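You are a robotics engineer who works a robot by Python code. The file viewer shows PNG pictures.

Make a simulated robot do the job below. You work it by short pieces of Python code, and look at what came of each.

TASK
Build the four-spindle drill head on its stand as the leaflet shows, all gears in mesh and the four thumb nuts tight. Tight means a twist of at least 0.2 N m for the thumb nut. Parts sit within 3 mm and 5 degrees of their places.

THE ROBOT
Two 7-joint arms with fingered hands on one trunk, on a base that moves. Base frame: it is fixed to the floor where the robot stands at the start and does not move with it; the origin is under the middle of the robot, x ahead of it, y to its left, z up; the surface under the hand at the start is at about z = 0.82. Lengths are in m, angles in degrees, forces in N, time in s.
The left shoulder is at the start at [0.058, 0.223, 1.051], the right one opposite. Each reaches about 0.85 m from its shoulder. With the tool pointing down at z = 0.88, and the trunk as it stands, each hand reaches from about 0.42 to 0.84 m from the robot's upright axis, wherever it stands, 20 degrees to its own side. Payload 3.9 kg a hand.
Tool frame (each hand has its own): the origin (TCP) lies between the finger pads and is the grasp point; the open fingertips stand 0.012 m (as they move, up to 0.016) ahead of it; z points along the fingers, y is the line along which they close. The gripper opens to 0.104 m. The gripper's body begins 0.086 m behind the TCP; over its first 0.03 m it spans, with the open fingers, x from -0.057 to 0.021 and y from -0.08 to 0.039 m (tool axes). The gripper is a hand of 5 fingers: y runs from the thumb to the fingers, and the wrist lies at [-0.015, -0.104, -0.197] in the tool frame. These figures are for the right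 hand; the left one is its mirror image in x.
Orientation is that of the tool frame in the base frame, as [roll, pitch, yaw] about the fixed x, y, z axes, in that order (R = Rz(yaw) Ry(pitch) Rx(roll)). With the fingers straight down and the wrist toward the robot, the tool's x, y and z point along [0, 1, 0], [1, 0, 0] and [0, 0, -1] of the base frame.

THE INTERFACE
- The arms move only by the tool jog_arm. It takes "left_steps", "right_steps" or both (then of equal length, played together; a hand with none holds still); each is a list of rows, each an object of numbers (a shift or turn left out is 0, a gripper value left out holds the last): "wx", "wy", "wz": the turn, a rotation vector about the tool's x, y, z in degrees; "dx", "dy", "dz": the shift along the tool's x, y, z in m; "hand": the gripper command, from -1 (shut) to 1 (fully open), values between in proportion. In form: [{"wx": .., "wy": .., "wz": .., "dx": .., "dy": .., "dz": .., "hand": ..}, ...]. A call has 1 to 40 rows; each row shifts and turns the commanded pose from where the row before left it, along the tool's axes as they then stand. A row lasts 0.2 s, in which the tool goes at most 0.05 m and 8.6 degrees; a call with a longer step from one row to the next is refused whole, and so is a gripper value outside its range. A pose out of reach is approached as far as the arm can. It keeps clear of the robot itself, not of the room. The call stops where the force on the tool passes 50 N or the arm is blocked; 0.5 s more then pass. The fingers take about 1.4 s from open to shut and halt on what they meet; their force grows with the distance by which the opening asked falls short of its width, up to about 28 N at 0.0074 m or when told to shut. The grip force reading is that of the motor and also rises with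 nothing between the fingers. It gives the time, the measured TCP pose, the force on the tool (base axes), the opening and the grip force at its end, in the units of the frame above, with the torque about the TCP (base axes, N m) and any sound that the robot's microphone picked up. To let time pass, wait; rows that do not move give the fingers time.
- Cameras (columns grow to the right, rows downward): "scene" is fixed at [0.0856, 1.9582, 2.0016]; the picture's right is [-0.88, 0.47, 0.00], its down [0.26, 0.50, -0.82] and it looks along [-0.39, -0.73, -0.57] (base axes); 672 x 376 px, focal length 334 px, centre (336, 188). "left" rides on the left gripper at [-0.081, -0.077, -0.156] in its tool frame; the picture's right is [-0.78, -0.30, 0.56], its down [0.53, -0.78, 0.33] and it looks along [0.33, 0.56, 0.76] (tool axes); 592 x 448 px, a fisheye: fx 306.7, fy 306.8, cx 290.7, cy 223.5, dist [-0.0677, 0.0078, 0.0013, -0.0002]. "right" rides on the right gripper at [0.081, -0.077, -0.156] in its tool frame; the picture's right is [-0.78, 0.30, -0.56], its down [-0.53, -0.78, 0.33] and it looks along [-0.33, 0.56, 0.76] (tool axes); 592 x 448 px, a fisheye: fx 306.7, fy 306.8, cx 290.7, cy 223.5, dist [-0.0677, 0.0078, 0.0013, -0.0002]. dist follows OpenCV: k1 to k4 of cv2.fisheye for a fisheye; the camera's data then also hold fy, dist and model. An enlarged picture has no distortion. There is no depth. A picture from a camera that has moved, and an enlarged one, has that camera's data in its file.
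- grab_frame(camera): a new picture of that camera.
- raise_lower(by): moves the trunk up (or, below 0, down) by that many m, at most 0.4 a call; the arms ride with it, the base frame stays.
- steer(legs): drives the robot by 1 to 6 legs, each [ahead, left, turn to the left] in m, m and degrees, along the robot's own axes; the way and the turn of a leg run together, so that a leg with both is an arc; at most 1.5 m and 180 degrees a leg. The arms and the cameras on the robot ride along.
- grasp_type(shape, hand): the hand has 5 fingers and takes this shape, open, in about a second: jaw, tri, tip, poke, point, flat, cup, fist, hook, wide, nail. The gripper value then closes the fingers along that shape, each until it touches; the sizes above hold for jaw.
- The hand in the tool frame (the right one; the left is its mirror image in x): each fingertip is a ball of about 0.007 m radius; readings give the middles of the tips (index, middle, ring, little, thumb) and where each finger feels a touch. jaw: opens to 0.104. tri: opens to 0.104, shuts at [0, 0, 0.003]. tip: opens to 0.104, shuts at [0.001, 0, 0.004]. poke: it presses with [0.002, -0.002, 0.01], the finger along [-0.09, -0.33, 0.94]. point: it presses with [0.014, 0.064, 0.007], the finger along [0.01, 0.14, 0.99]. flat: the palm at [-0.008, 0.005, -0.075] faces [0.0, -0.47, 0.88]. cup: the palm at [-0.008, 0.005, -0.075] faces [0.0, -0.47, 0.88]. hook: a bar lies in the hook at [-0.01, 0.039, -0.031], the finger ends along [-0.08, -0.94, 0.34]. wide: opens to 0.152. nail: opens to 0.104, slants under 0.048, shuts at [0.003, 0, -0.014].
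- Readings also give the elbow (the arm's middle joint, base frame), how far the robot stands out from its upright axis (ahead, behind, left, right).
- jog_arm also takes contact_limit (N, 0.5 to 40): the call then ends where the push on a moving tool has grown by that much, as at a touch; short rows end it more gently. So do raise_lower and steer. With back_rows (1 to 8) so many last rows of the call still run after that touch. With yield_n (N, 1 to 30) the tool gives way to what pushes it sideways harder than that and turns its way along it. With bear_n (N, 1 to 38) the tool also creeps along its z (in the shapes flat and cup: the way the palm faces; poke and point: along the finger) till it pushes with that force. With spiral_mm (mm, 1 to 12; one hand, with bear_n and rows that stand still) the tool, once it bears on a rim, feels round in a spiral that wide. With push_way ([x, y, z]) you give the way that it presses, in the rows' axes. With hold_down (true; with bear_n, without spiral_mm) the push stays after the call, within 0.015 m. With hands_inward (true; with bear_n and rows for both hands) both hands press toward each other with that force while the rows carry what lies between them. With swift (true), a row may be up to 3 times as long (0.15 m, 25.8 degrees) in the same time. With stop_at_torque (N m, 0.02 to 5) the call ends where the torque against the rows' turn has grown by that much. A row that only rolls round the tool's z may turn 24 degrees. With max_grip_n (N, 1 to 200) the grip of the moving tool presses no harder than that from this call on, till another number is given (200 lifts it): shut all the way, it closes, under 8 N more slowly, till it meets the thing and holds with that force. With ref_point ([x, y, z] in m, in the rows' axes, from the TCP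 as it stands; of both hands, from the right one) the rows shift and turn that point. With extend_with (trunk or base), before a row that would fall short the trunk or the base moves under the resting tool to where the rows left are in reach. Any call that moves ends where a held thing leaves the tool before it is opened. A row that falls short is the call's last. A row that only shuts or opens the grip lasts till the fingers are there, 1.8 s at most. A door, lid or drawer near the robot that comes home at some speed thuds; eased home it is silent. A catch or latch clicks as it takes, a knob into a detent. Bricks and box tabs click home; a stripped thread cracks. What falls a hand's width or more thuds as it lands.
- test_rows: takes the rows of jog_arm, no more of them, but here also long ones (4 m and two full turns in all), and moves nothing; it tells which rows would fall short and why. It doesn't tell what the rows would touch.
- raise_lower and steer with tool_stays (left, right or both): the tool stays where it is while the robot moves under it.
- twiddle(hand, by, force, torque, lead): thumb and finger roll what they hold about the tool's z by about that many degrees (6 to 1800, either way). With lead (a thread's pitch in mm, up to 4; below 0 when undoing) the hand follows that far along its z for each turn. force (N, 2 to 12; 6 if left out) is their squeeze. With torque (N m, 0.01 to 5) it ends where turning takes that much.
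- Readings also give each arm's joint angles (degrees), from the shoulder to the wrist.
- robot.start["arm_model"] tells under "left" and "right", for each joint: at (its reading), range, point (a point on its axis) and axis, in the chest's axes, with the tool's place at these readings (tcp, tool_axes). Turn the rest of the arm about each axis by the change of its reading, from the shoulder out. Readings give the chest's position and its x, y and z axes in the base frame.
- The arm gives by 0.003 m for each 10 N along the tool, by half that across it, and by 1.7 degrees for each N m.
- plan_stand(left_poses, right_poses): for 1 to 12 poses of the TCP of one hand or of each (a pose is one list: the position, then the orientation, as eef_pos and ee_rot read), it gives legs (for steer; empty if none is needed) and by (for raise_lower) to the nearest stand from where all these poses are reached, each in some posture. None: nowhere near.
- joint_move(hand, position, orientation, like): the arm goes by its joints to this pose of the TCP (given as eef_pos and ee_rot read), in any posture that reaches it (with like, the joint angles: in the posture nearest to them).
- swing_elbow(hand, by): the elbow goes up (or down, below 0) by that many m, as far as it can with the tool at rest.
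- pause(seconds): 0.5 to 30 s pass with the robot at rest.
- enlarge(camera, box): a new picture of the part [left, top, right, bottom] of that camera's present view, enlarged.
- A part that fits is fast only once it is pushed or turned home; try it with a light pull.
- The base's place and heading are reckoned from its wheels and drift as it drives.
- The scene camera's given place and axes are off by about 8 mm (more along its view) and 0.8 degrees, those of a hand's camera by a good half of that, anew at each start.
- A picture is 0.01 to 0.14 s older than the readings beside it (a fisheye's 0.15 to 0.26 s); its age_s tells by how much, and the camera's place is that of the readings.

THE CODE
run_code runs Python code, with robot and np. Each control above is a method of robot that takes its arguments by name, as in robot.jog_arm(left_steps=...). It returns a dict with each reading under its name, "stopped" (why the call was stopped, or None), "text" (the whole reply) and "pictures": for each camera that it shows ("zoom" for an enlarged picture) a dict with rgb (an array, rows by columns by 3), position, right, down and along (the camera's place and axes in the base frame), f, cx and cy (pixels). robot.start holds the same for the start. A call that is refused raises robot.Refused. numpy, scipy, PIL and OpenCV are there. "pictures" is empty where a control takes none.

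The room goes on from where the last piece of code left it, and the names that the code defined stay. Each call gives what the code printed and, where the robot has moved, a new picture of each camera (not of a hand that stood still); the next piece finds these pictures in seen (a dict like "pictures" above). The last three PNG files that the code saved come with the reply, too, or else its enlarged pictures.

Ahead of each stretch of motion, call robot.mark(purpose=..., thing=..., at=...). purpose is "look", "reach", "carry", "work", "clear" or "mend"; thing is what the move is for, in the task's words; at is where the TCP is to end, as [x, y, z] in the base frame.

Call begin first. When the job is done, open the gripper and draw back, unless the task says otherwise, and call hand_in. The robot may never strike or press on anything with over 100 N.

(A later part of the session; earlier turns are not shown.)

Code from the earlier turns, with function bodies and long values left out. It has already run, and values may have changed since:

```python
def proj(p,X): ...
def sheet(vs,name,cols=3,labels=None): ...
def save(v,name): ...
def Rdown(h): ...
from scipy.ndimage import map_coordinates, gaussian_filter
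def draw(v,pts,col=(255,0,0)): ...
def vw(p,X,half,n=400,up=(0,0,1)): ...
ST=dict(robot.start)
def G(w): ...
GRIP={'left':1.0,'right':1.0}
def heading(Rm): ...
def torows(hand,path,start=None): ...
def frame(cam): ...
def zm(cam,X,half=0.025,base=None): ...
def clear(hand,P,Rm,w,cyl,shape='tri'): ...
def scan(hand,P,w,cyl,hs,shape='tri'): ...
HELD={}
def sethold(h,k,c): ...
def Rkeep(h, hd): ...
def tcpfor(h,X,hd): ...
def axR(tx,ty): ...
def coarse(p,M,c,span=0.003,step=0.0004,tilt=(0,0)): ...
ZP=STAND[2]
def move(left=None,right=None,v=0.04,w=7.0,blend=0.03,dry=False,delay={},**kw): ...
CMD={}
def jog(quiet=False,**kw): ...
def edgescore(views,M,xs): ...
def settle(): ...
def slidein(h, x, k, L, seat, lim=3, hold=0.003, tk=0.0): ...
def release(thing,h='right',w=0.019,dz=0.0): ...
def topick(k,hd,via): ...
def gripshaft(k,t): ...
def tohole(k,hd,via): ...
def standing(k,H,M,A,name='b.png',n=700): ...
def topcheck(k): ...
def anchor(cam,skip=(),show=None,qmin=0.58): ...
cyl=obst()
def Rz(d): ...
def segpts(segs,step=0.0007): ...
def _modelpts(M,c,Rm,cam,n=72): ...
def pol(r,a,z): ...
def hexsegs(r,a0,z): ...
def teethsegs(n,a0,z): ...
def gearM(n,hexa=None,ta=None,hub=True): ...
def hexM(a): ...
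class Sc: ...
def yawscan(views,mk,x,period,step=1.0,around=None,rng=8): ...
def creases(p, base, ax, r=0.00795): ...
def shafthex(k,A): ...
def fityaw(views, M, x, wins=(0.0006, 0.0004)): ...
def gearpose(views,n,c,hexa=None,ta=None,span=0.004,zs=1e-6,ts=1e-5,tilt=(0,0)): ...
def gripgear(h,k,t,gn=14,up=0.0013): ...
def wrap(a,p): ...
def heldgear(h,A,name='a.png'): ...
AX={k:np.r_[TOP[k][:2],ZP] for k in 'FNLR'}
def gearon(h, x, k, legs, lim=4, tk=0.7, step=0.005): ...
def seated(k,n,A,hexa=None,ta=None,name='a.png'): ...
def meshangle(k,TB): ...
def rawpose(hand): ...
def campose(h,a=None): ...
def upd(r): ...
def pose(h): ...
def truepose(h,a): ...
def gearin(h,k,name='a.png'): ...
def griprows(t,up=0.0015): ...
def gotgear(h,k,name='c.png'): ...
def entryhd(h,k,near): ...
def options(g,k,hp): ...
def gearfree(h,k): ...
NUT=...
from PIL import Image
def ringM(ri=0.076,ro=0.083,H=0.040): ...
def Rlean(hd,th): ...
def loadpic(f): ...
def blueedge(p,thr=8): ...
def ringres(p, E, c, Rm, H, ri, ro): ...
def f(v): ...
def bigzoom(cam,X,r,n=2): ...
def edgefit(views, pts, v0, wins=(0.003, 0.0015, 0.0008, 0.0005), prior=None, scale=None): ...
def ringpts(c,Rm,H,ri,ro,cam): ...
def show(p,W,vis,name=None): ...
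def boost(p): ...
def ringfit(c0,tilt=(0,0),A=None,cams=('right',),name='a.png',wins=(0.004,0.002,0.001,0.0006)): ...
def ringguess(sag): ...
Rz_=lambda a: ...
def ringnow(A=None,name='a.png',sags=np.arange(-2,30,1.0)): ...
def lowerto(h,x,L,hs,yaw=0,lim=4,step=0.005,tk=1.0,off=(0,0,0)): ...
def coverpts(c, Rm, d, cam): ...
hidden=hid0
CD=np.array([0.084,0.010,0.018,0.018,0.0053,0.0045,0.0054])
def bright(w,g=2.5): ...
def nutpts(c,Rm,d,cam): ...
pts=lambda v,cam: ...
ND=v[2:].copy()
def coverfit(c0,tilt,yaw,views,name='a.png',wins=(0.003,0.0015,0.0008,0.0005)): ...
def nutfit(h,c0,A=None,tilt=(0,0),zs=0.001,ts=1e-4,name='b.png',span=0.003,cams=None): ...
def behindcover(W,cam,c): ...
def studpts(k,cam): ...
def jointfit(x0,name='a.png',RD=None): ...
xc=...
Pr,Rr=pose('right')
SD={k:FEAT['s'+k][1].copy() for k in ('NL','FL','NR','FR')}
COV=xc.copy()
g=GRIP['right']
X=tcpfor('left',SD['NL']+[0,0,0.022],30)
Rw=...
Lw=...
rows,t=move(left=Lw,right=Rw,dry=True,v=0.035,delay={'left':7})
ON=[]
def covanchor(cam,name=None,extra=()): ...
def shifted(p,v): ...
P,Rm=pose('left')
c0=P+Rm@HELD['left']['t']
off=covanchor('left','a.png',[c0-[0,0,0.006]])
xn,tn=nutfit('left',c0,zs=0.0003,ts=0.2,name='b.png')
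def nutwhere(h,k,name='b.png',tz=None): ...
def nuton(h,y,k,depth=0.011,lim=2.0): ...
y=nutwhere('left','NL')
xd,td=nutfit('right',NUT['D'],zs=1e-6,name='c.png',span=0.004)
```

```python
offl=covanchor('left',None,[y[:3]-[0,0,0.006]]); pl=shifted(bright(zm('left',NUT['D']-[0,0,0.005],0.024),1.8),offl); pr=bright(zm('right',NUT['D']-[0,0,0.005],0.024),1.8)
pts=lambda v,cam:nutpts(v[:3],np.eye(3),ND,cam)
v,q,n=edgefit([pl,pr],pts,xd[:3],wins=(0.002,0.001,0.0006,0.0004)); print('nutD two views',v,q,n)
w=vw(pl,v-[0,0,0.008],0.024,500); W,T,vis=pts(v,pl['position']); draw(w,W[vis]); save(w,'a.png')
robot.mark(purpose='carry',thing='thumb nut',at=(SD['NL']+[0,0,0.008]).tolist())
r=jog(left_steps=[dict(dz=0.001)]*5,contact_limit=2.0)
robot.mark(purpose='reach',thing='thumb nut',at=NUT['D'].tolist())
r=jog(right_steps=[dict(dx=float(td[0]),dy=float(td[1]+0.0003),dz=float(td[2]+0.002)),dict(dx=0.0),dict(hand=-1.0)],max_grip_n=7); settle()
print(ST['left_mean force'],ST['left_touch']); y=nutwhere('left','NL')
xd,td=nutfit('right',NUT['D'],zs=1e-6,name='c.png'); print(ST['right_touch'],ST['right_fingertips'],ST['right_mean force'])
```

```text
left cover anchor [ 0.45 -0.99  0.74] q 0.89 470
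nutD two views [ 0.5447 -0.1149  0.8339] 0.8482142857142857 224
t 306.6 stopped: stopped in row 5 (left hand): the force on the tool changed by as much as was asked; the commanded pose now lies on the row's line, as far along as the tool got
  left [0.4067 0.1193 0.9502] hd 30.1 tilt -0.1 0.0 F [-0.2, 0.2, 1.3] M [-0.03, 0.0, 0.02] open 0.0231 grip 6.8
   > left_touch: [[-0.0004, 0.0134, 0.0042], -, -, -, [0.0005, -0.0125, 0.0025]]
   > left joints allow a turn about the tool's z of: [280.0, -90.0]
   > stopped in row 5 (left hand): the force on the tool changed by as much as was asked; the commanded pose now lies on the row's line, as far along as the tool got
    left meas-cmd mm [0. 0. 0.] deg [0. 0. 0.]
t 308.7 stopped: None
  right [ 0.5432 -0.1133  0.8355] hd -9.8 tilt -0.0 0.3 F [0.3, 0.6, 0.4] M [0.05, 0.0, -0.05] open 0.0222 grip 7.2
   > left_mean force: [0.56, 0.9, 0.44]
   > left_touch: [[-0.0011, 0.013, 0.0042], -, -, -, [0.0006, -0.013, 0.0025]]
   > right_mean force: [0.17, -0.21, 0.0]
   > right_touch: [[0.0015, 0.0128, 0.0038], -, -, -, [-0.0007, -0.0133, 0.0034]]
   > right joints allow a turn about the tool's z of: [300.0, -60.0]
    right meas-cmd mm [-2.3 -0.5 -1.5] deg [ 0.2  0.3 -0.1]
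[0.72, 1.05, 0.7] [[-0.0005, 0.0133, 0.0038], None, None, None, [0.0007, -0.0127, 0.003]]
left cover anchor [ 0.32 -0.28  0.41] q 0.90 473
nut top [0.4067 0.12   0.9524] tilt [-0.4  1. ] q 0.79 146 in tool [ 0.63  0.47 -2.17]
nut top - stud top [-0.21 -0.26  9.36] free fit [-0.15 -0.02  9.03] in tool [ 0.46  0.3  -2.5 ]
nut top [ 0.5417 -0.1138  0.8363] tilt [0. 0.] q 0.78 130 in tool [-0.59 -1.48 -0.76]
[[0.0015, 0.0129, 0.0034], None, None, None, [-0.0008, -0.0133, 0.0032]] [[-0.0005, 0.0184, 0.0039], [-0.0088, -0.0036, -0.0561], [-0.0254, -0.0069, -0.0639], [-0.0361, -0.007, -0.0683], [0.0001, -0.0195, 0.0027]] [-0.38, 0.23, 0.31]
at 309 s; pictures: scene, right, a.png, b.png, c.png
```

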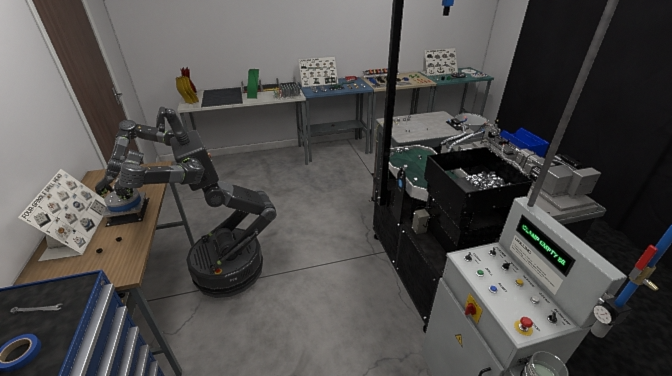

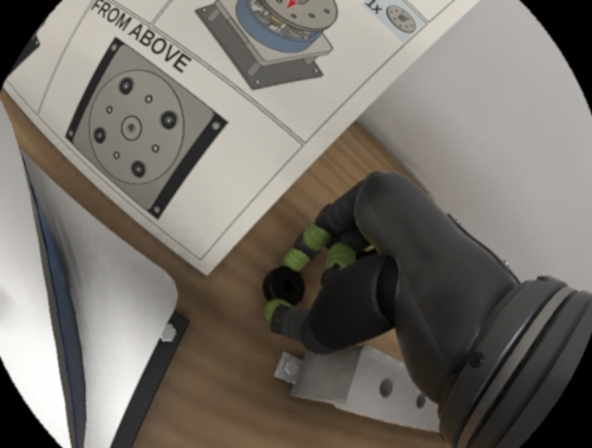

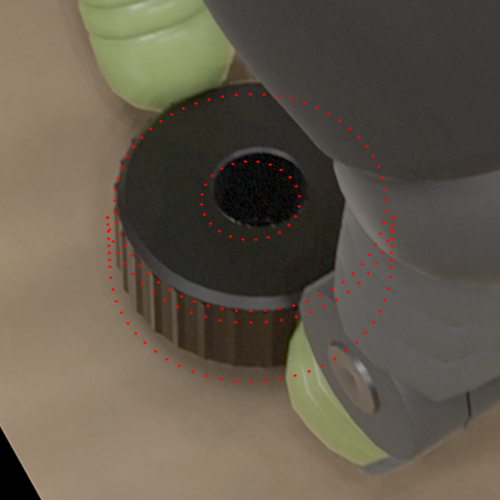

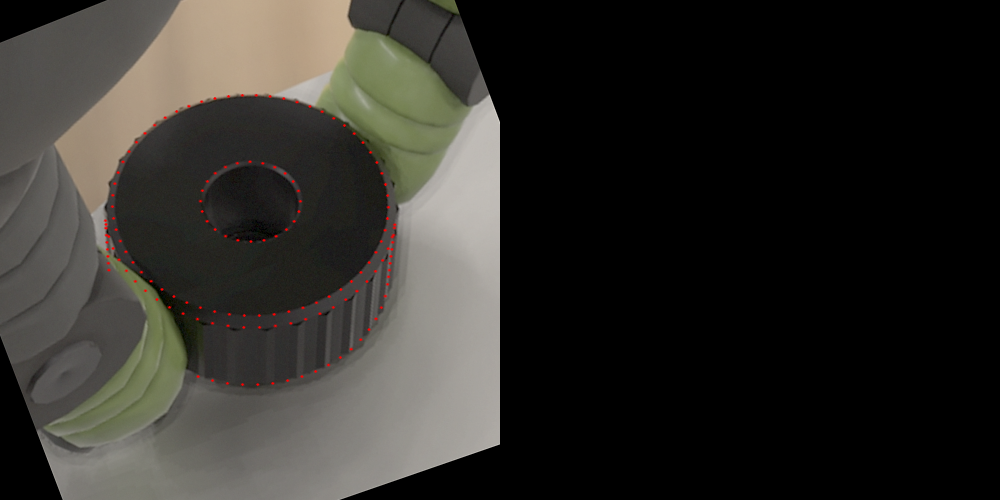

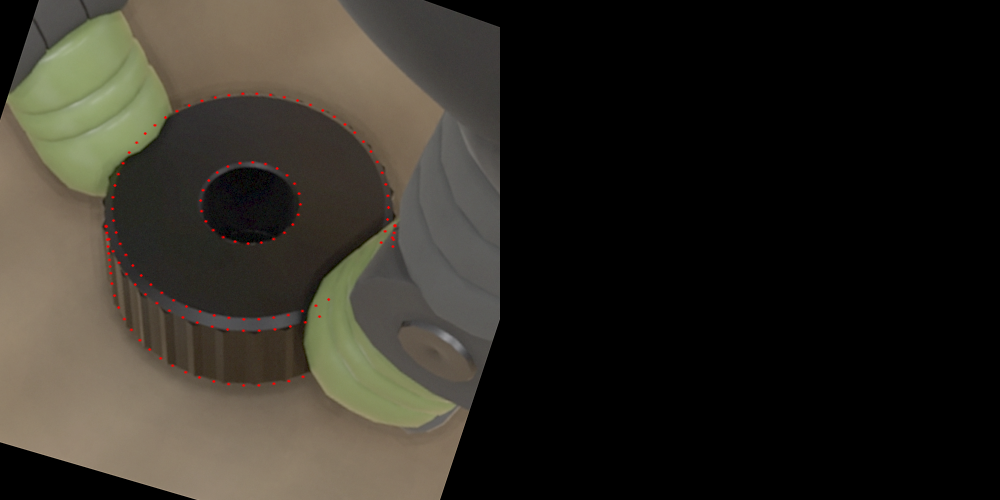

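```python
sethold('right','nut',xd[:3])
robot.mark(purpose='work',thing='thumb nut',at=(pose('left')[0]-[0,0,0.006]).tolist())
r=upd(robot.twiddle(hand='left',by=720,lead=1.25,torque=0.3)); print(r['text'][:1500])
def nutonstud(h,k,name='b.png'):
    P,Rm=pose(h); off=covanchor(h,None,[P+[0,0,-0.004]]); p=shifted(bright(zm(h,np.r_[SD[k][:2],P[2]]-[0,0,0.003],0.026),1.8),off)
    M=dict(prof=[(-0.0105,0,0.0046,0.0046,0.0135,0.0135)],circles=[(0.0046,0),(0.0128,0),(0.0135,-0.0105,'near')],sides=[],segs=[])
    zs=np.arange(0.0,0.0125,0.0002); sc=edgescore([p],M,np.array([[*SD[k][:2],SD[k][2]+z,0,0] for z in zs])); z=zs[np.argmax(sc)]
    pts=lambda v,cam:nutpts(v[:3],axR(*v[3:5]),ND,cam)
    v,q,n=edgefit([p],pts,[*SD[k][:2],SD[k][2]+z,0,0],wins=(0.001,0.0006,0.0004),prior=[0.0001,0.0001,1,0.05,0.05],scale=[1e-3]*3+[0.05]*2)
    print(k,'nut top - stud top',np.round((v[:3]-SD[k])*1000,2),'tilt',np.round(np.degrees(v[3:]),1),'q %.2f'%q,'in tool',np.round(Rm.T@(v[:3]-off-P)*1000,2))
    if name: w=vw(p,v[:3]-[0,0,0.006],0.026,600); W,T,vis=pts(v,p['position']); draw(w,W[vis&~hidden(W,p['position'])]); save(w,name)
    return v,Rm.T@(v[:3]-off-P)
v,t=nutonstud('left','NL')
```

```text
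clock: 351.0
left_eef_pos: [0.4066, 0.118, 0.9463]
left_ee_rot: [180.0, -0.1, 120.0]
left_force: [0.1, 0.8, -0.3]
left_moment: [0.0, 0.02, 0.01]
left_opening: 0.0311
left_gripper_force: 0.1
left_shape: tip
left_fingertips: [[-0.0008, 0.0226, 0.0037], [0.0081, -0.0035, -0.0512], [0.0244, -0.005, -0.0601], [0.0368, -0.0072, -0.065], [0.0, -0.0245, 0.0023]]
left_joint angles: [129.2, 31.5, -100.5, 130.2, 82.8, -100.0, 124.5]
left_elbow: [0.3089, 0.3784, 1.1957]
right_eef_pos: [0.5443, -0.1135, 0.8383]
right_ee_rot: [179.9, -0.3, 80.2]
right_force: [0.1, 0.9, 0.4]
right_moment: [0.05, 0.0, -0.01]
right_opening: 0.0208
right_gripper_force: 6.9
right_shape: tip
right_fingertips: [[-0.0005, 0.0184, 0.0039], [-0.0093, -0.0035, -0.0581], [-0.0248, -0.0035, -0.0654], [-0.0374, -0.0056, -0.0694], [-0.0001, -0.0189, 0.0028]]
right_touch: [[0.0013, 0.013, 0.004], -, -, -, [-0.0005, -0.0129, 0.0035]]
right_joint angles: [115.3, 32.2, -113.6, 109.6, -121.0, 71.1, -83.9]
right_elbow: [0.3345, -0.38, 1.1289]
trunk travel left (down, up): [-0.18, 0.212]
robot x, y, heading: [0.0029, 0.0006, -0.1]
stands out: [0.588, 0.422, 0.444, 0.455]
chest position: [0.0176, -0.0, 1.0622]
chest axes: [[0.9869, 0.0, -0.1614], [0.0, 1.0, 0.0001], [0.1614, -0.0001, 0.9869]]
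fingers rolled: 720.0
strokes: 21
left cover anchor [-0.22 -0.99  0.55] q 0.88 471
NL nut top - stud top [-0.03  0.09  5.18] tilt [-0.2  0.7] q 0.90 in tool [ 1.05  0.37 -1.12]
at 351 s; pictures: scene, left, b.png
```

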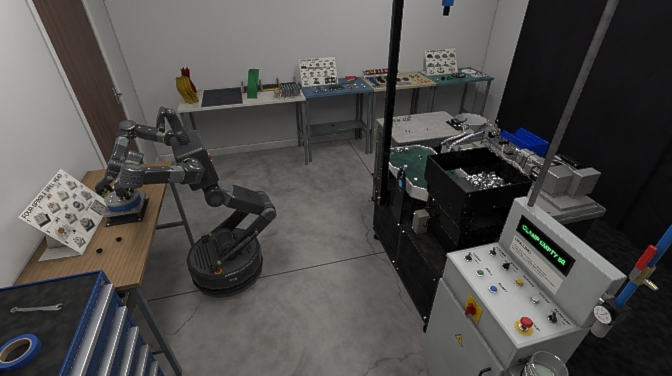

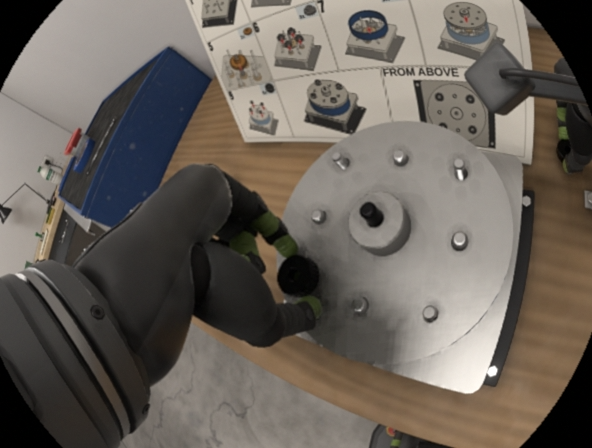

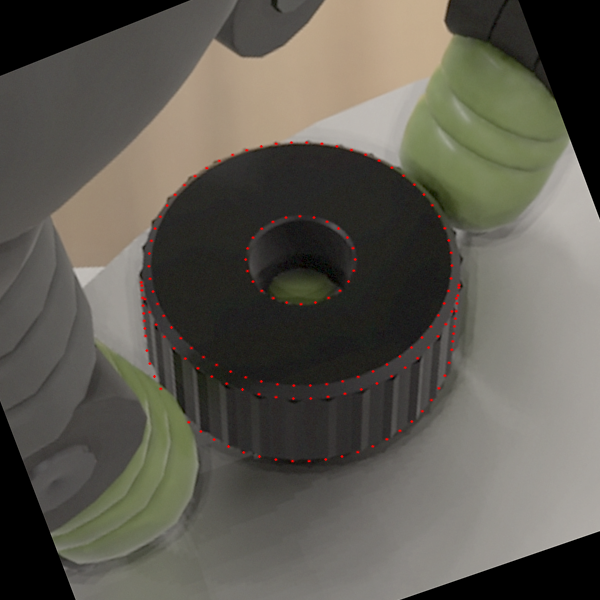

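```python
def short(r):
    print({k:v for k,v in r.items() if k in('clock','stopped','fingers rolled','strokes') or 'sound' in k}); print([l for l in r['text'].split('\n') if not l.startswith(('left_','right_','chest','stands','robot x','trunk'))])
r=upd(robot.twiddle(hand='left',by=1080,lead=1.25,torque=0.33)); short(r); print(r['left_moment'],r['left_eef_pos'],r['left_ee_rot'],r['left_opening'])
v,t=nutonstud('left','NL')
```

```text
{'stopped': None, 'clock': 419.7, 'fingers rolled': 734.0, 'strokes': 19}
['clock: 419.7', 'fingers rolled: 734.0', 'strokes: 19']
[0.0, 0.01, 0.02] [0.3971, 0.1311, 0.9469] [179.9, -0.1, -23.9] 0.0523
left cover anchor [ 1.72 -0.16 -3.09] q 0.85 73
NL nut top - stud top [-0.75 -0.2   4.44] tilt [ 2.  -2.8] q 0.81 in tool [12.14  4.67 -3.14]
at 420 s; pictures: scene, right, left, b.png
```

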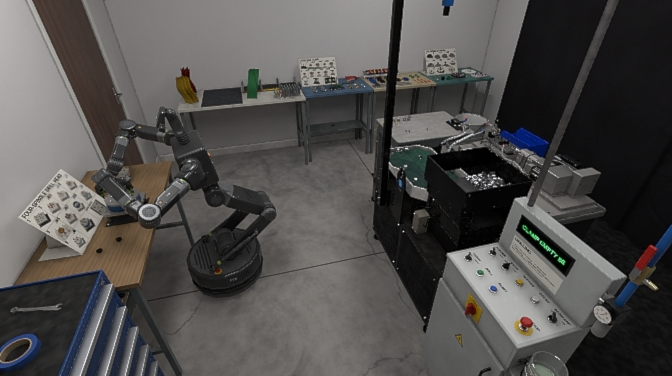

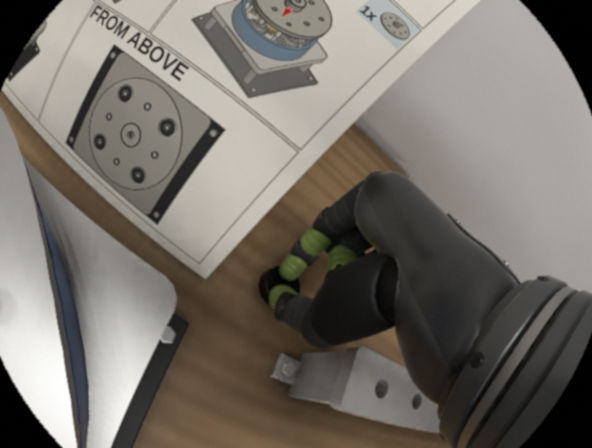

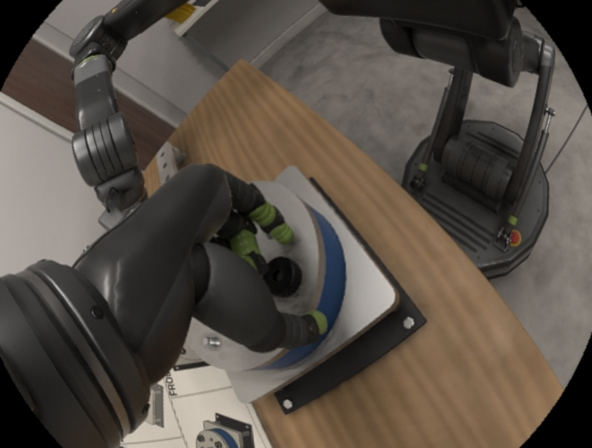

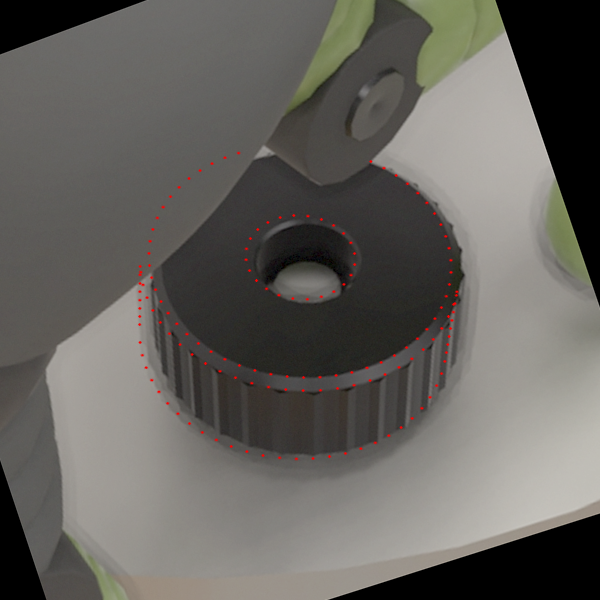

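```python
print(r['text']); print([k for k in r])
p=bright(zm('right',NUT['D']-[0,0,0.005],0.03),1.8); w1=vw(p,NUT['D']-[0,0,0.005],0.03,600)
p=bright(zm('left',SD['NL'],0.07),1.4); w2=vw(p,SD['NL'],0.07,600)
X=AX['C']+[0,0,0.05]; p=zm('scene',X,0.16); w3=vw(p,X,0.16,600)
sheet([w1,w2,w3],'a.png',3)
```

```text
clock: 419.7
left_eef_pos: [0.3971, 0.1311, 0.9469]
left_ee_rot: [179.9, -0.1, -23.9]
left_force: [0.0, -0.4, 0.2]
left_mean force: [-0.67, 1.62, 0.0]
left_moment: [0.0, 0.01, 0.02]
left_opening: 0.0523
left_gripper_force: 0.0
left_shape: tip
left_fingertips: [[-0.0004, 0.0334, 0.0039], [0.009, -0.0032, -0.0478], [0.0253, -0.0075, -0.0555], [0.0372, -0.0078, -0.0621], [0.0006, -0.0327, 0.0033]]
left_joint angles: [83.6, 43.6, -52.1, 107.4, 116.0, -94.5, -46.0]
left_elbow: [0.297, 0.4363, 1.0032]
right_eef_pos: [0.5448, -0.1128, 0.8417]
right_ee_rot: [179.8, -0.4, 80.2]
right_force: [-0.4, -0.8, 7.8]
right_mean force: [-0.48, -0.58, 8.2]
right_moment: [-0.02, 0.06, 0.02]
right_opening: 0.0167
right_gripper_force: 7.0
right_shape: tip
right_fingertips: [[0.0008, 0.0115, 0.0017], [-0.0093, -0.0035, -0.0581], [-0.0248, -0.0035, -0.0654], [-0.0374, -0.0056, -0.0694], [0.0009, -0.0104, 0.0014]]
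right_touch: [[-0.0014, 0.013, 0.0096], -, -, -, [-0.0003, -0.0109, 0.0077]]
right_joint angles: [115.6, 32.3, -113.3, 109.5, -120.6, 71.1, -84.2]
right_elbow: [0.3332, -0.3801, 1.1291]
trunk travel left (down, up): [-0.18, 0.212]
robot x, y, heading: [0.0029, 0.0006, -0.1]
stands out: [0.587, 0.422, 0.517, 0.454]
chest position: [0.017, 0.0002, 1.0604]
chest axes: [[0.987, -0.0001, -0.1609], [0.0, 1.0, -0.0005], [0.1609, 0.0005, 0.987]]
fingers rolled: 734.0
strokes: 19
['stopped', 'text', 'clock', 'left_eef_pos', 'left_ee_rot', 'left_force', 'left_mean force', 'left_moment', 'left_opening', 'left_gripper_force', 'left_shape', 'left_fingertips', 'left_joint angles', 'left_elbow', 'right_eef_pos', 'right_ee_rot', 'right_force', 'right_mean force', 'right_moment', 'right_opening', 'right_gripper_force', 'right_shape', 'right_fingertips', 'right_touch', 'right_joint angles', 'right_elbow', 'trunk travel left (down, up)', 'robot x, y, heading', 'stands out', 'chest position', 'chest axes', 'fingers rolled', 'strokes', 'pictures']
at 420 s; pictures: a.png
```

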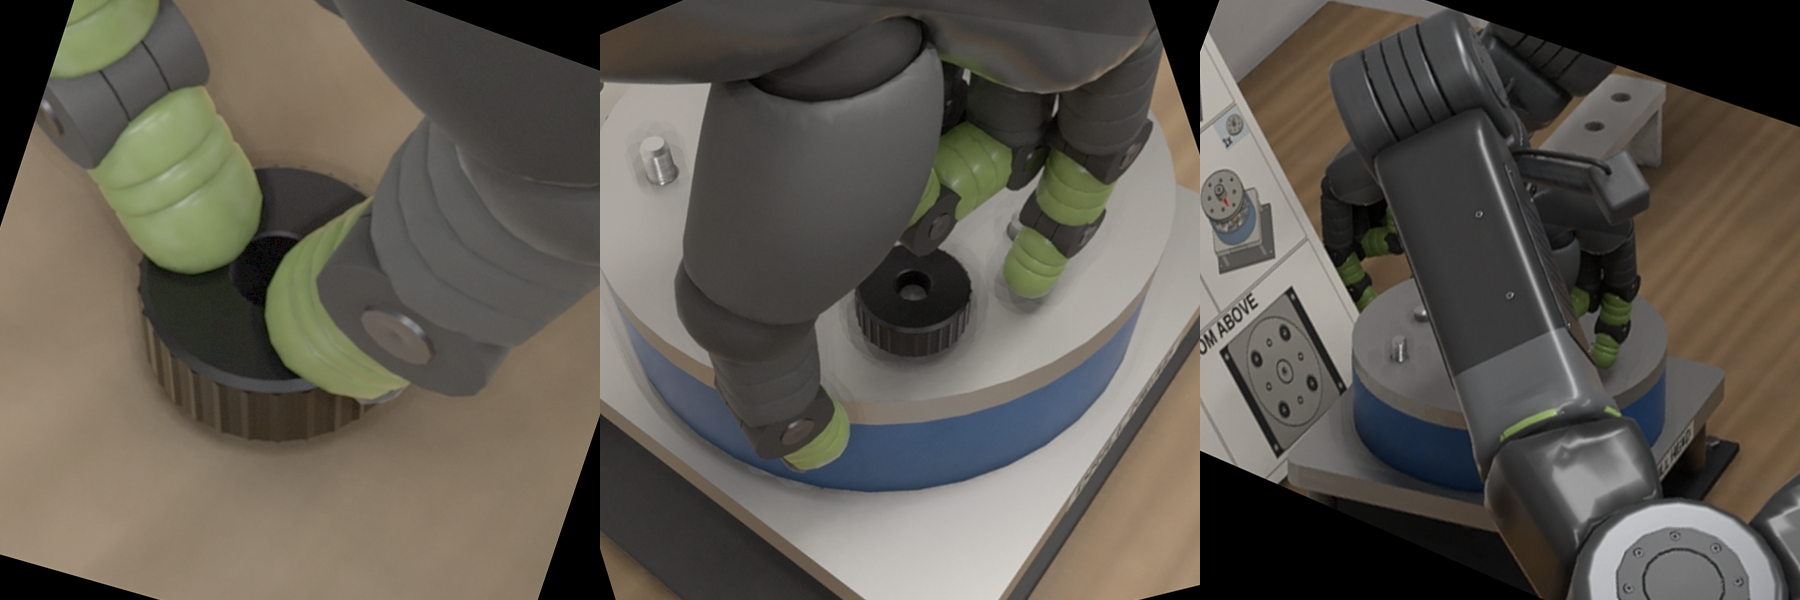

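```python
GRIP['left']=G(0.0523); CMD.clear()
def cyfor(k):
    c={kk:v for kk,v in cyl.items() if kk!=k}; c['hub']=(0.4403,0.0671,0.018,ZP+0.066)
    for kk in SD:
        if kk!=k and kk in ON: c[kk]=(*cyl[kk][:2],0.0135,ZP+0.064)
    return c
for w in (0.02,0.034): scan('left',np.r_[SD['NL'][:2],ZP+0.0625],w,cyfor('NL'),range(-40,61,10),'tri')
print(clear('left',np.r_[SD['NL'][:2],ZP+0.085],Rdown(40),0.104,cyfor('NL'),'tri'))
Pl,Rl=pose('left'); Pr,Rr=pose('right')
Lw=[(Pl+[0,0,0.022],Rl,GRIP['left']),(SD['NL']+[-0.004,0.005,0.042],Rdown(-70),G(0.05)),(SD['NL']+[0,0,0.04],Rdown(10),G(0.05)),(SD['NL']+[0,0,0.028],Rdown(40),G(0.05))]
Rw=[(Pr+[0,0,0.004],Rr,-1),(Pr+[0,0,0.006],Rr,G(0.04))]
rows,t=move(left=Lw,right=Rw,dry=True,v=0.03,w=8); print(len(rows['left_steps']),t[:400]); print([round(x.get('hand',9),2) for x in rows['right_steps']])
```

```text
left -40:7 -30:8 -20:8 -10:9 0:10 10:9 20:10 30:11 40:14 50:14 60:12
left -40:1 -30:3 -20:4 -10:5 0:6 10:5 20:6 30:8 40:12 50:10 60:8
(np.float64(0.029024787646918702), 'N')
22 every row is in reach
left fingertips at the last pose, as now bent (base frame): [[0.434, 0.143, 0.968], [0.4, 0.126, 1.019], [0.387, 0.136, 1.027], [0.379, 0.145, 1.034], [0.384, 0.1, 0.968]]
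right fingertips at the last pose, as now bent (base frame): [[0.555, -0.115, 0.841], [0.539, -0.123, 0.901], [0.535, -0.138, 0.909], [0.531, -0.15, 0.913], [0.534, -0.111, 0.842]]
[9, -0.92, -0.81, -0.69, -0.58, -0.46, -0.35, -0.26, -0.23, 9, 9, 9, 9, 9, 9, 9, 9, 9, 9, 9, 9, 9]
at 420 s; pictures: scene
```

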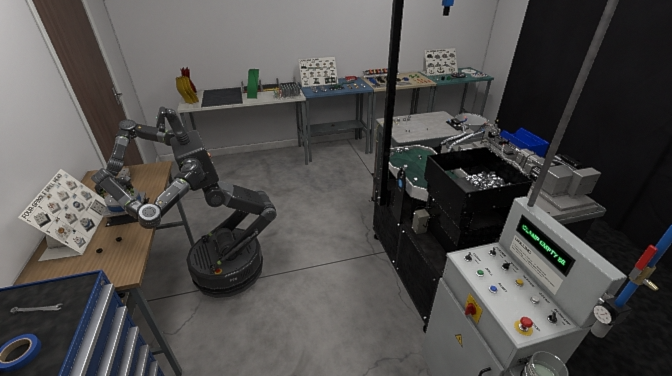

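```python
Rw=[(Pr+[0,0,0.006],Rr,-1),(Pr+[0,0,0.007],Rr,G(0.04))]
robot.mark(purpose='mend',thing='thumb nut',at=(SD['NL']+[0,0,0.003]).tolist())
r=move(left=Lw,right=Rw,v=0.03,w=8)
upd(robot.grasp_type(shape='tri',hand='left')); GRIP['left']=1.0
def nutonstud(h,k,name='b.png',cam=None):
    cam=cam or h; P,Rm=pose(h); off=covanchor(cam,None,[SD[k]]); p=shifted(bright(zm(cam,SD[k]+[0,0,0.002],0.028),1.8),off)
    M=dict(prof=[(-0.0105,0,0.0046,0.0046,0.0135,0.0135)],circles=[(0.0046,0),(0.0128,0),(0.0135,-0.0105,'near')],sides=[],segs=[])
    zs=np.arange(0.0,0.0125,0.0002); sc=edgescore([p],M,np.array([[*SD[k][:2],SD[k][2]+z,0,0] for z in zs])); z=zs[np.argmax(sc)]
    pts=lambda v,cam:nutpts(v[:3],axR(*v[3:5]),ND,cam)
    v,q,n=edgefit([p],pts,[*SD[k][:2],SD[k][2]+z,0,0],wins=(0.001,0.0006,0.0004),prior=[0.0001,0.0001,1,0.05,0.05],scale=[1e-3]*3+[0.05]*2)
    print(k,'nut top - stud top',np.round((v[:3]-SD[k])*1000,2),'tilt',np.round(np.degrees(v[3:]),1),'q %.2f'%q,'in tool',np.round(Rm.T@(v[:3]-off-P)*1000,2))
    if name: w=vw(p,v[:3]-[0,0,0.006],0.026,600); W,T,vis=pts(v,p['position']); draw(w,W[vis&~hidden(W,p['position'])]); save(w,name)
    return v,Rm.T@(v[:3]-off-P)
v,t=nutonstud('left','NL')
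xd,td=nutfit('right',NUT['D'],zs=1e-6,name=None,span=0.005); xd2,td2=nutfit('right',xd[:3],zs=0.01,name='c.png')
```

```text
t 425.2 stopped: None
  left [0.4094 0.121  0.9729] hd 40.0 tilt -0.2 0.1 F [0.0, -0.2, -0.8] M [-0.01, -0.03, 0.0] open 0.0497 grip 0.0
  right [ 0.5439 -0.1135  0.8424] hd -9.7 tilt -0.1 0.2 F [-0.9, -0.5, 0.8] M [-0.03, 0.04, -0.03] open 0.0376 grip 0.0
   > left joints allow a turn about the tool's z of: [280.0, -90.0]
   > right joints allow a turn about the tool's z of: [300.0, -60.0]
    left meas-cmd mm [2.2 1.2 1.1] deg [ 0.2 -0.1  0. ]
    right meas-cmd mm [-1.1 -0.1 -5.1] deg [-0.1  0.3  0.1]
left cover anchor [0.13 0.24 0.09] q 0.89 460
NL nut top - stud top [-0.05 -0.04  4.14] tilt [-0.3 -0.8] q 0.82 in tool [ 0.27 -2.93 25.17]
nut top [ 0.5432 -0.1128  0.8363] tilt [ 0. -0.] q 0.82 156 in tool [ 0.6  -1.01  5.95]
nut top [ 0.5439 -0.1141  0.8339] tilt [-0. -0.] q 0.83 156 in tool [-0.55 -0.12  8.32]
at 428 s; pictures: scene, right, left, b.png, c.png
```

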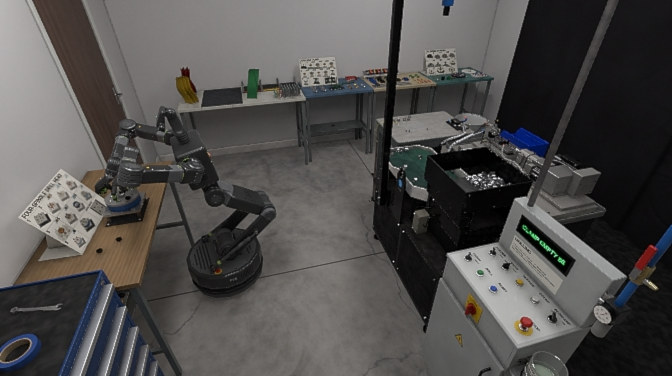

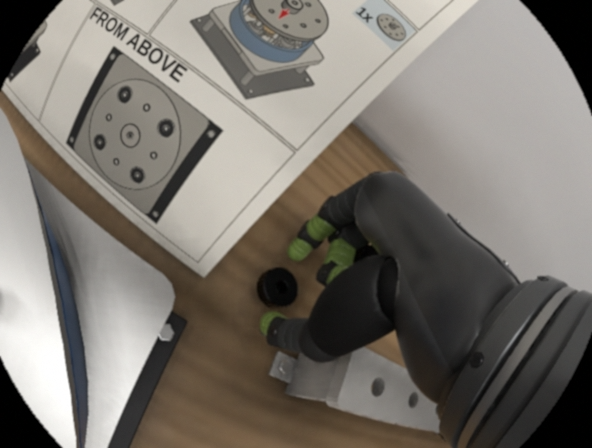

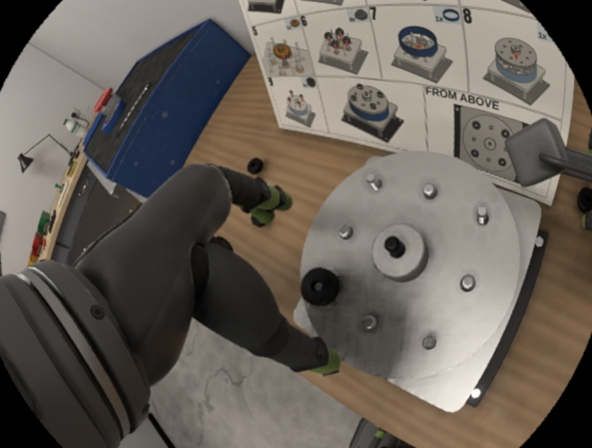

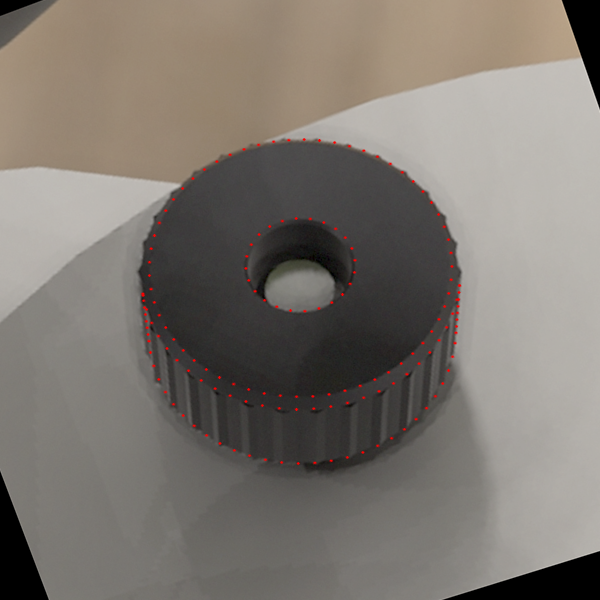

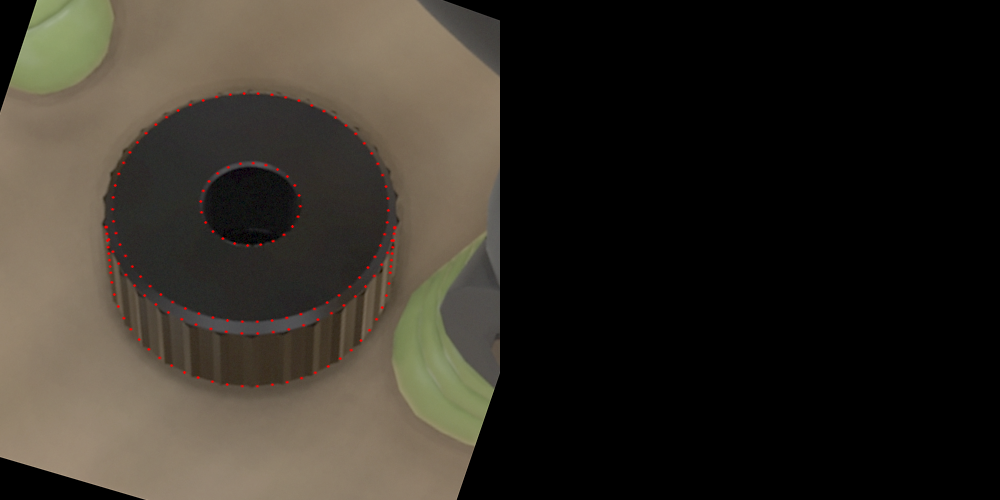

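```python
def knurl(h,k,name=None):
    c=SD[k]+[0,0,0.0041]; p=bright(zm(h,c-[0,0,0.004],0.024),1.8); P,Rm=pose(h)
    M=dict(prof=[(-0.0105,0,0.0046,0.0046,0.0135,0.0135)],circles=[(0.0046,0),(0.0128,0),(0.0135,-0.0105,'near')],sides=[],segs=[])
    c=coarse(p,M,c,0.004); pts=lambda v,cam:nutpts(np.r_[v,c[2]],np.eye(3),ND,cam); v,q,n=edgefit([p],pts,c[:2],wins=(0.001,0.0006,0.0004)); c=np.r_[v,c[2]]
    a0=np.degrees(np.arctan2(*(p['position']-c)[[1,0]])); an=a0+np.arange(-70,70,0.25); zz=np.linspace(-0.002,-0.0095,24)
    W=np.array([[c+pol(0.0133,a,z) for a in an] for z in zz]); uv=proj(p,W.reshape(-1,3)); I=np.stack([map_coordinates(p['rgb'][:,:,j].astype(float),[uv[:,1],uv[:,0]],order=1) for j in range(3)],-1).reshape(len(zz),-1,3)
    s=I.mean((0,2)); okm=~((I[:,:,1]>I[:,:,2]*1.3).any(0))&(np.abs(an-a0)<55); s=(s-gaussian_filter(s,20))*okm
    sp={N:(s*np.exp(-1j*N*np.radians(an))).sum() for N in range(20,50)}; N=max(sp,key=lambda N:abs(sp[N])); N=KN or N
    ph=(-np.degrees(np.angle(sp[N]))/N)%(360/N)
    if name: Image.fromarray(np.clip(I*2,0,255).astype(np.uint8)).resize((1120,96)).save(name)
    return N,round(ph,2),round(abs(sp[N])/np.abs(s).sum(),2)
KN=None; print(knurl('left','NL','a.png'))
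def gripnut(h,t,zt=-0.0015):
    d=np.array(t)-[0,0.0003,zt]
    rows=[dict(dx=float(d[0]*a),dy=float(d[1]*a),dz=float(d[2]*b),hand=G(w)) for a,b,w in ((0.5,0.1,0.08),(0.5,0.25,0.06),(0,0.3,0.045),(0,0.25,0.038),(0,0.1,0.036))]+[dict(dx=0.0),dict(hand=-1.0)]
    return jog(**{h+'_steps':rows},max_grip_n=28)
robot.mark(purpose='reach',thing='thumb nut',at=(SD['NL']+[0,0,0.0026]).tolist())
r=gripnut('left',t); settle(); print(ST['left_mean force'],ST['left_moment'],ST['left_gripper_force'],ST['left_touch'])
v,t=nutonstud('left','NL'); print(knurl('left','NL','c.png'))
```

```text
(26, np.float64(8.94), np.float64(0.63))
t 432.6 stopped: None
  left [0.4069 0.1223 0.9463] hd 40.1 tilt -0.2 0.2 F [-0.3, 1.7, 0.3] M [0.03, 0.02, 0.04] open 0.0191 grip 28.0
   > left_mean force: [0.25, 0.49, -0.04]
   > left_touch: [[-0.0093, 0.011, 0.0036], [0.0062, 0.0106, 0.0027], -, -, [-0.0003, -0.014, 0.0019]]
   > right_mean force: [-0.11, 0.08, 0.17]
   > left joints allow a turn about the tool's z of: [290.0, -80.0]
    left meas-cmd mm [2.4 4.4 1.2] deg [ 0.3 -0.   0.1]
[-1.25, 1.49, 0.01] [0.02, -0.02, 0.03] 28.2 [[-0.0073, 0.0116, 0.0037], [0.0069, 0.011, 0.0033], None, None, [-0.0015, -0.0125, 0.002]]
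left cover anchor [-0.42 -2.22 -0.43] q 0.89 457
NL nut top - stud top [0.09 0.09 3.91] tilt [-0.2 -1.2] q 0.91 in tool [-0.29  0.61 -1.74]
(27, np.float64(5.6), np.float64(0.65))
at 433 s; pictures: scene, left, a.png, b.png, c.png
```

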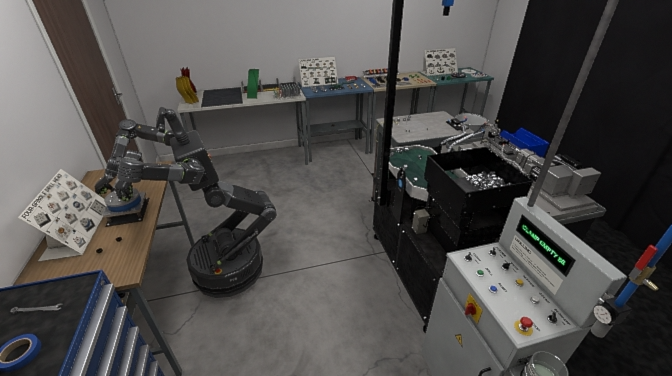

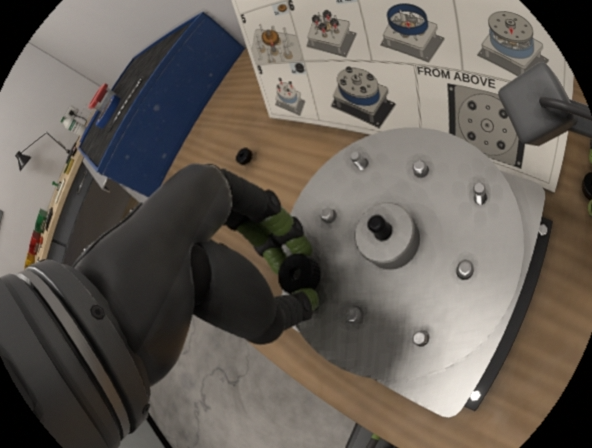

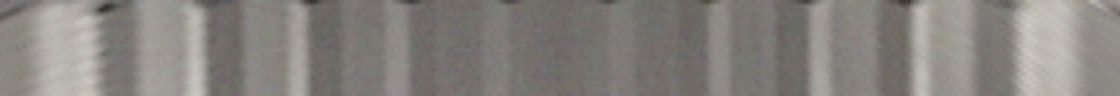

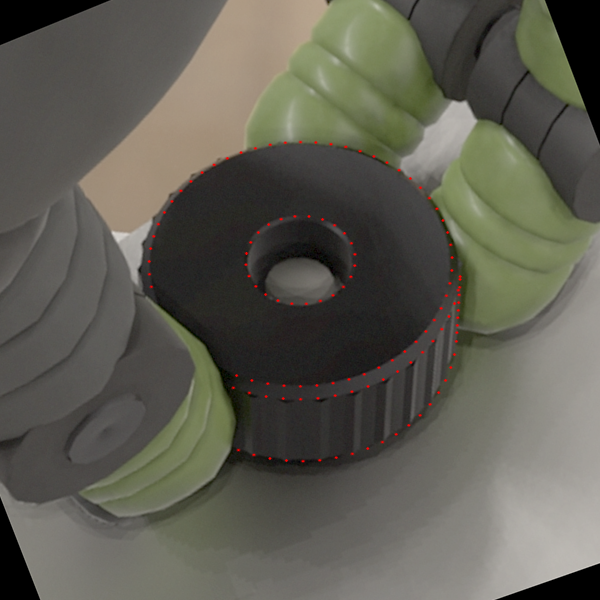

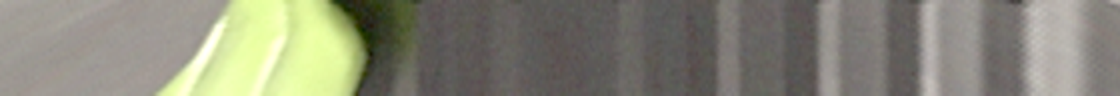

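```python
KN=28
def knurl(h,k):
    c=SD[k]+[0,0,0.0041]; p=bright(zm(h,c-[0,0,0.004],0.024),1.8)
    M=dict(prof=[(-0.0105,0,0.0046,0.0046,0.0135,0.0135)],circles=[(0.0046,0),(0.0128,0),(0.0135,-0.0105,'near')],sides=[],segs=[])
    c=coarse(p,M,c,0.004); pts=lambda v,cam:nutpts(np.r_[v,c[2]],np.eye(3),ND,cam); v,q,n=edgefit([p],pts,c[:2],wins=(0.001,0.0006,0.0004)); c=np.r_[v,c[2]]
    a0=np.degrees(np.arctan2(*(p['position']-c)[[1,0]])); an=KA[0]+np.arange(-80,80,0.125) if KA else a0+np.arange(-80,80,0.125); zz=np.linspace(0.0,-0.008,70)
    if not KA: KA.append(a0)
    W=c+np.stack([0.0133*np.cos(np.radians(an))[None]+0*zz[:,None],0.0133*np.sin(np.radians(an))[None]+0*zz[:,None],zz[:,None]+0*an[None]],-1); uv=proj(p,W.reshape(-1,3))
    I=np.stack([map_coordinates(p['rgb'][:,:,j].astype(float),[uv[:,1],uv[:,0]],order=1) for j in range(3)],-1).reshape(len(zz),-1,3)
    I[np.abs(an-a0)[None].repeat(len(zz),0)>75]=0; KS.append(np.clip(I*2,0,255).astype(np.uint8)); Image.fromarray(np.vstack(KS)).save('c.png')
KA=[];KS=[]; knurl('left','NL')
robot.mark(purpose='work',thing='thumb nut',at=pose('left')[0].tolist())
h0=heading(pose('left')[1])
r=jog(left_steps=[dict(wz=2.5)]*18,stop_at_torque=0.3); m=[r['left_moment']]
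r=settle(); m.append(r['left_moment']); print(m,'turned',h0-heading(pose('left')[1]),ST['left_touch'],ST['left_mean force'],ST['left_opening']); knurl('left','NL')
```

```text
t 438.7 stopped: None
  left [0.4088 0.1214 0.9446] hd -4.5 tilt -0.3 0.2 F [1.5, 2.5, 0.6] M [0.04, -0.07, 0.31] open 0.0167 grip 28.3
   > left_touch: [[-0.0077, 0.0115, 0.0041], [0.0055, 0.0107, 0.0038], -, -, [0.0, -0.0135, 0.0017]]
   > left joints allow a turn about the tool's z of: [240.0, -130.0]
    left meas-cmd mm [ 4.3  3.5 -0.6] deg [ 0.2 -0.3  0.5]
[[0.04, -0.07, 0.31], [0.02, -0.04, 0.28]] turned 44.60963827862921 [[-0.0084, 0.012, 0.0043], [0.006, 0.0105, 0.003], None, None, [-0.0007, -0.0127, 0.0024]] [1.64, 2.68, 0.13] 0.0167
at 439 s; pictures: scene, left, c.png
```

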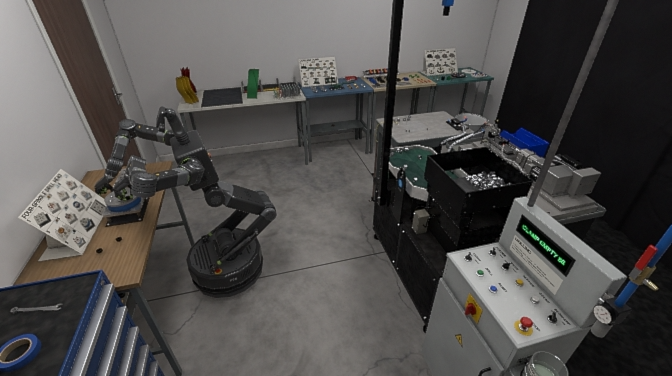

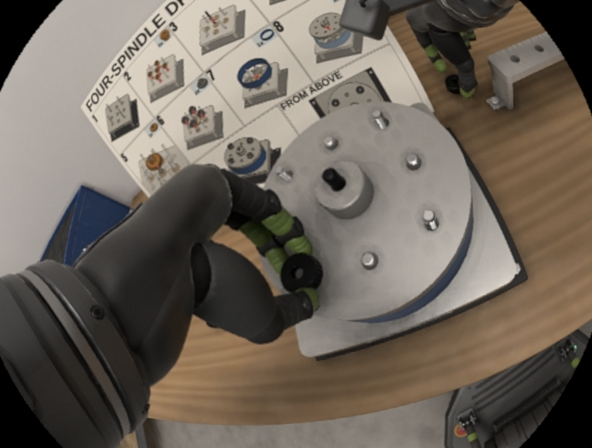

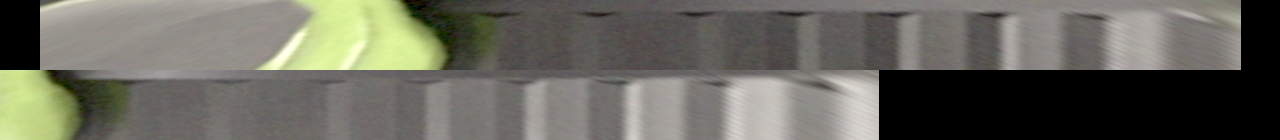

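```python
r=jog(left_steps=[dict(wz=2.0)]*3,stop_at_torque=0.15); m=[r['left_moment']]
r=settle(); m.append(r['left_moment']); print(m,'turned',h0-heading(pose('left')[1]),ST['left_touch'],ST['left_mean force'],ST['left_opening']); knurl('left','NL')
v,t=nutonstud('left','NL')
```

```text
t 440.6 stopped: None
  left [0.4115 0.1222 0.946 ] hd -10.3 tilt -0.3 0.0 F [13.2, 3.3, 0.5] M [0.0, -0.03, 0.14] open 0.0069 grip 27.9
   > left_touch: [[-0.0098, 0.0082, 0.0035], -, -, -, -]
   > left joints allow a turn about the tool's z of: [240.0, -140.0]
    left meas-cmd mm [7.  4.3 0.8] deg [-0.  -0.3  0.7]
[[0.0, -0.03, 0.14], [-0.08, -0.1, -0.01]] turned 50.72267777270385 [[-0.0066, 0.0079, 0.0062], None, None, None, None] [13.53, 3.33, 0.69] 0.0015
left cover anchor [-1.12  0.46  0.6 ] q 0.90 491
NL nut top - stud top [ 0.   -0.06  4.23] tilt [-0.1  0.7] q 0.81 in tool [-3.22 -3.82 -0.43]
at 441 s; pictures: scene, left, c.png, b.png
```

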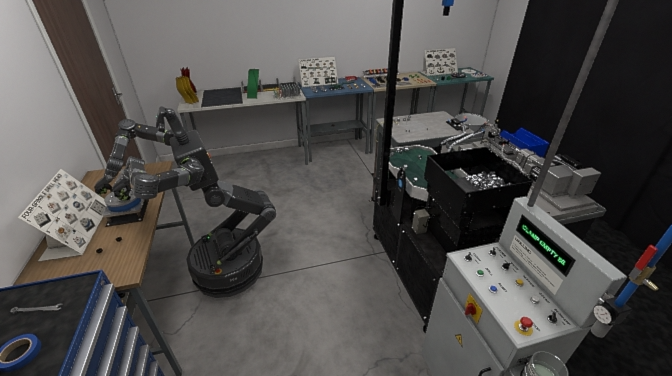

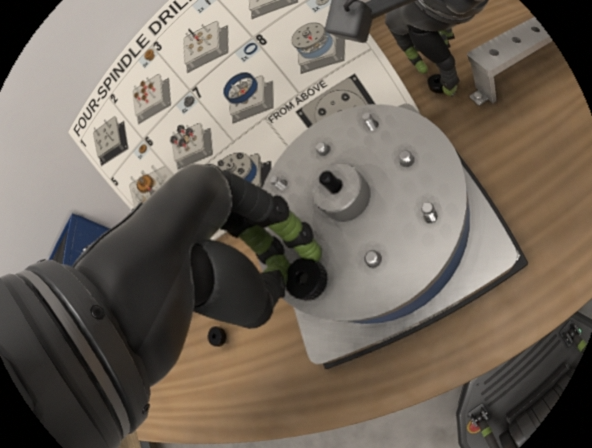

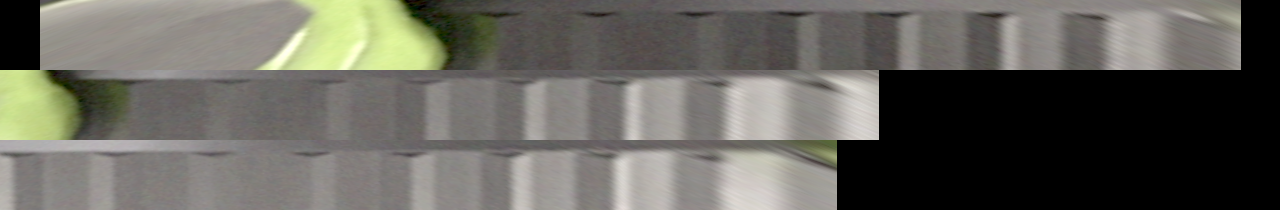

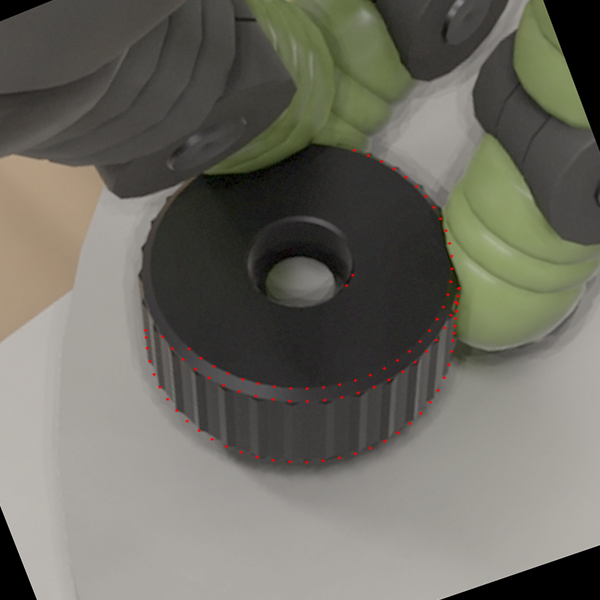

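```python
print(ST['left_fingertips'],ST['left_gripper_force'],ST['left_touch'],t*1000,pose('left')[0],ST['left_joint angles'])
```

```text
[[-0.0082, 0.0121, 0.0055], [0.0098, 0.0084, 0.0051], [0.0242, -0.0052, -0.0649], [0.0373, -0.0054, -0.0698], [0.0116, 0.0038, -0.0035]] 27.7 [[-0.0066, 0.0079, 0.0062], None, None, None, None] [-3.2167 -3.8165 -0.4264] [0.4126 0.1217 0.9471] [129.5, 47.9, -102.2, 136.2, 74.2, -75.3, 81.5]
at 441 s; pictures: none, as the robot has not moved
```

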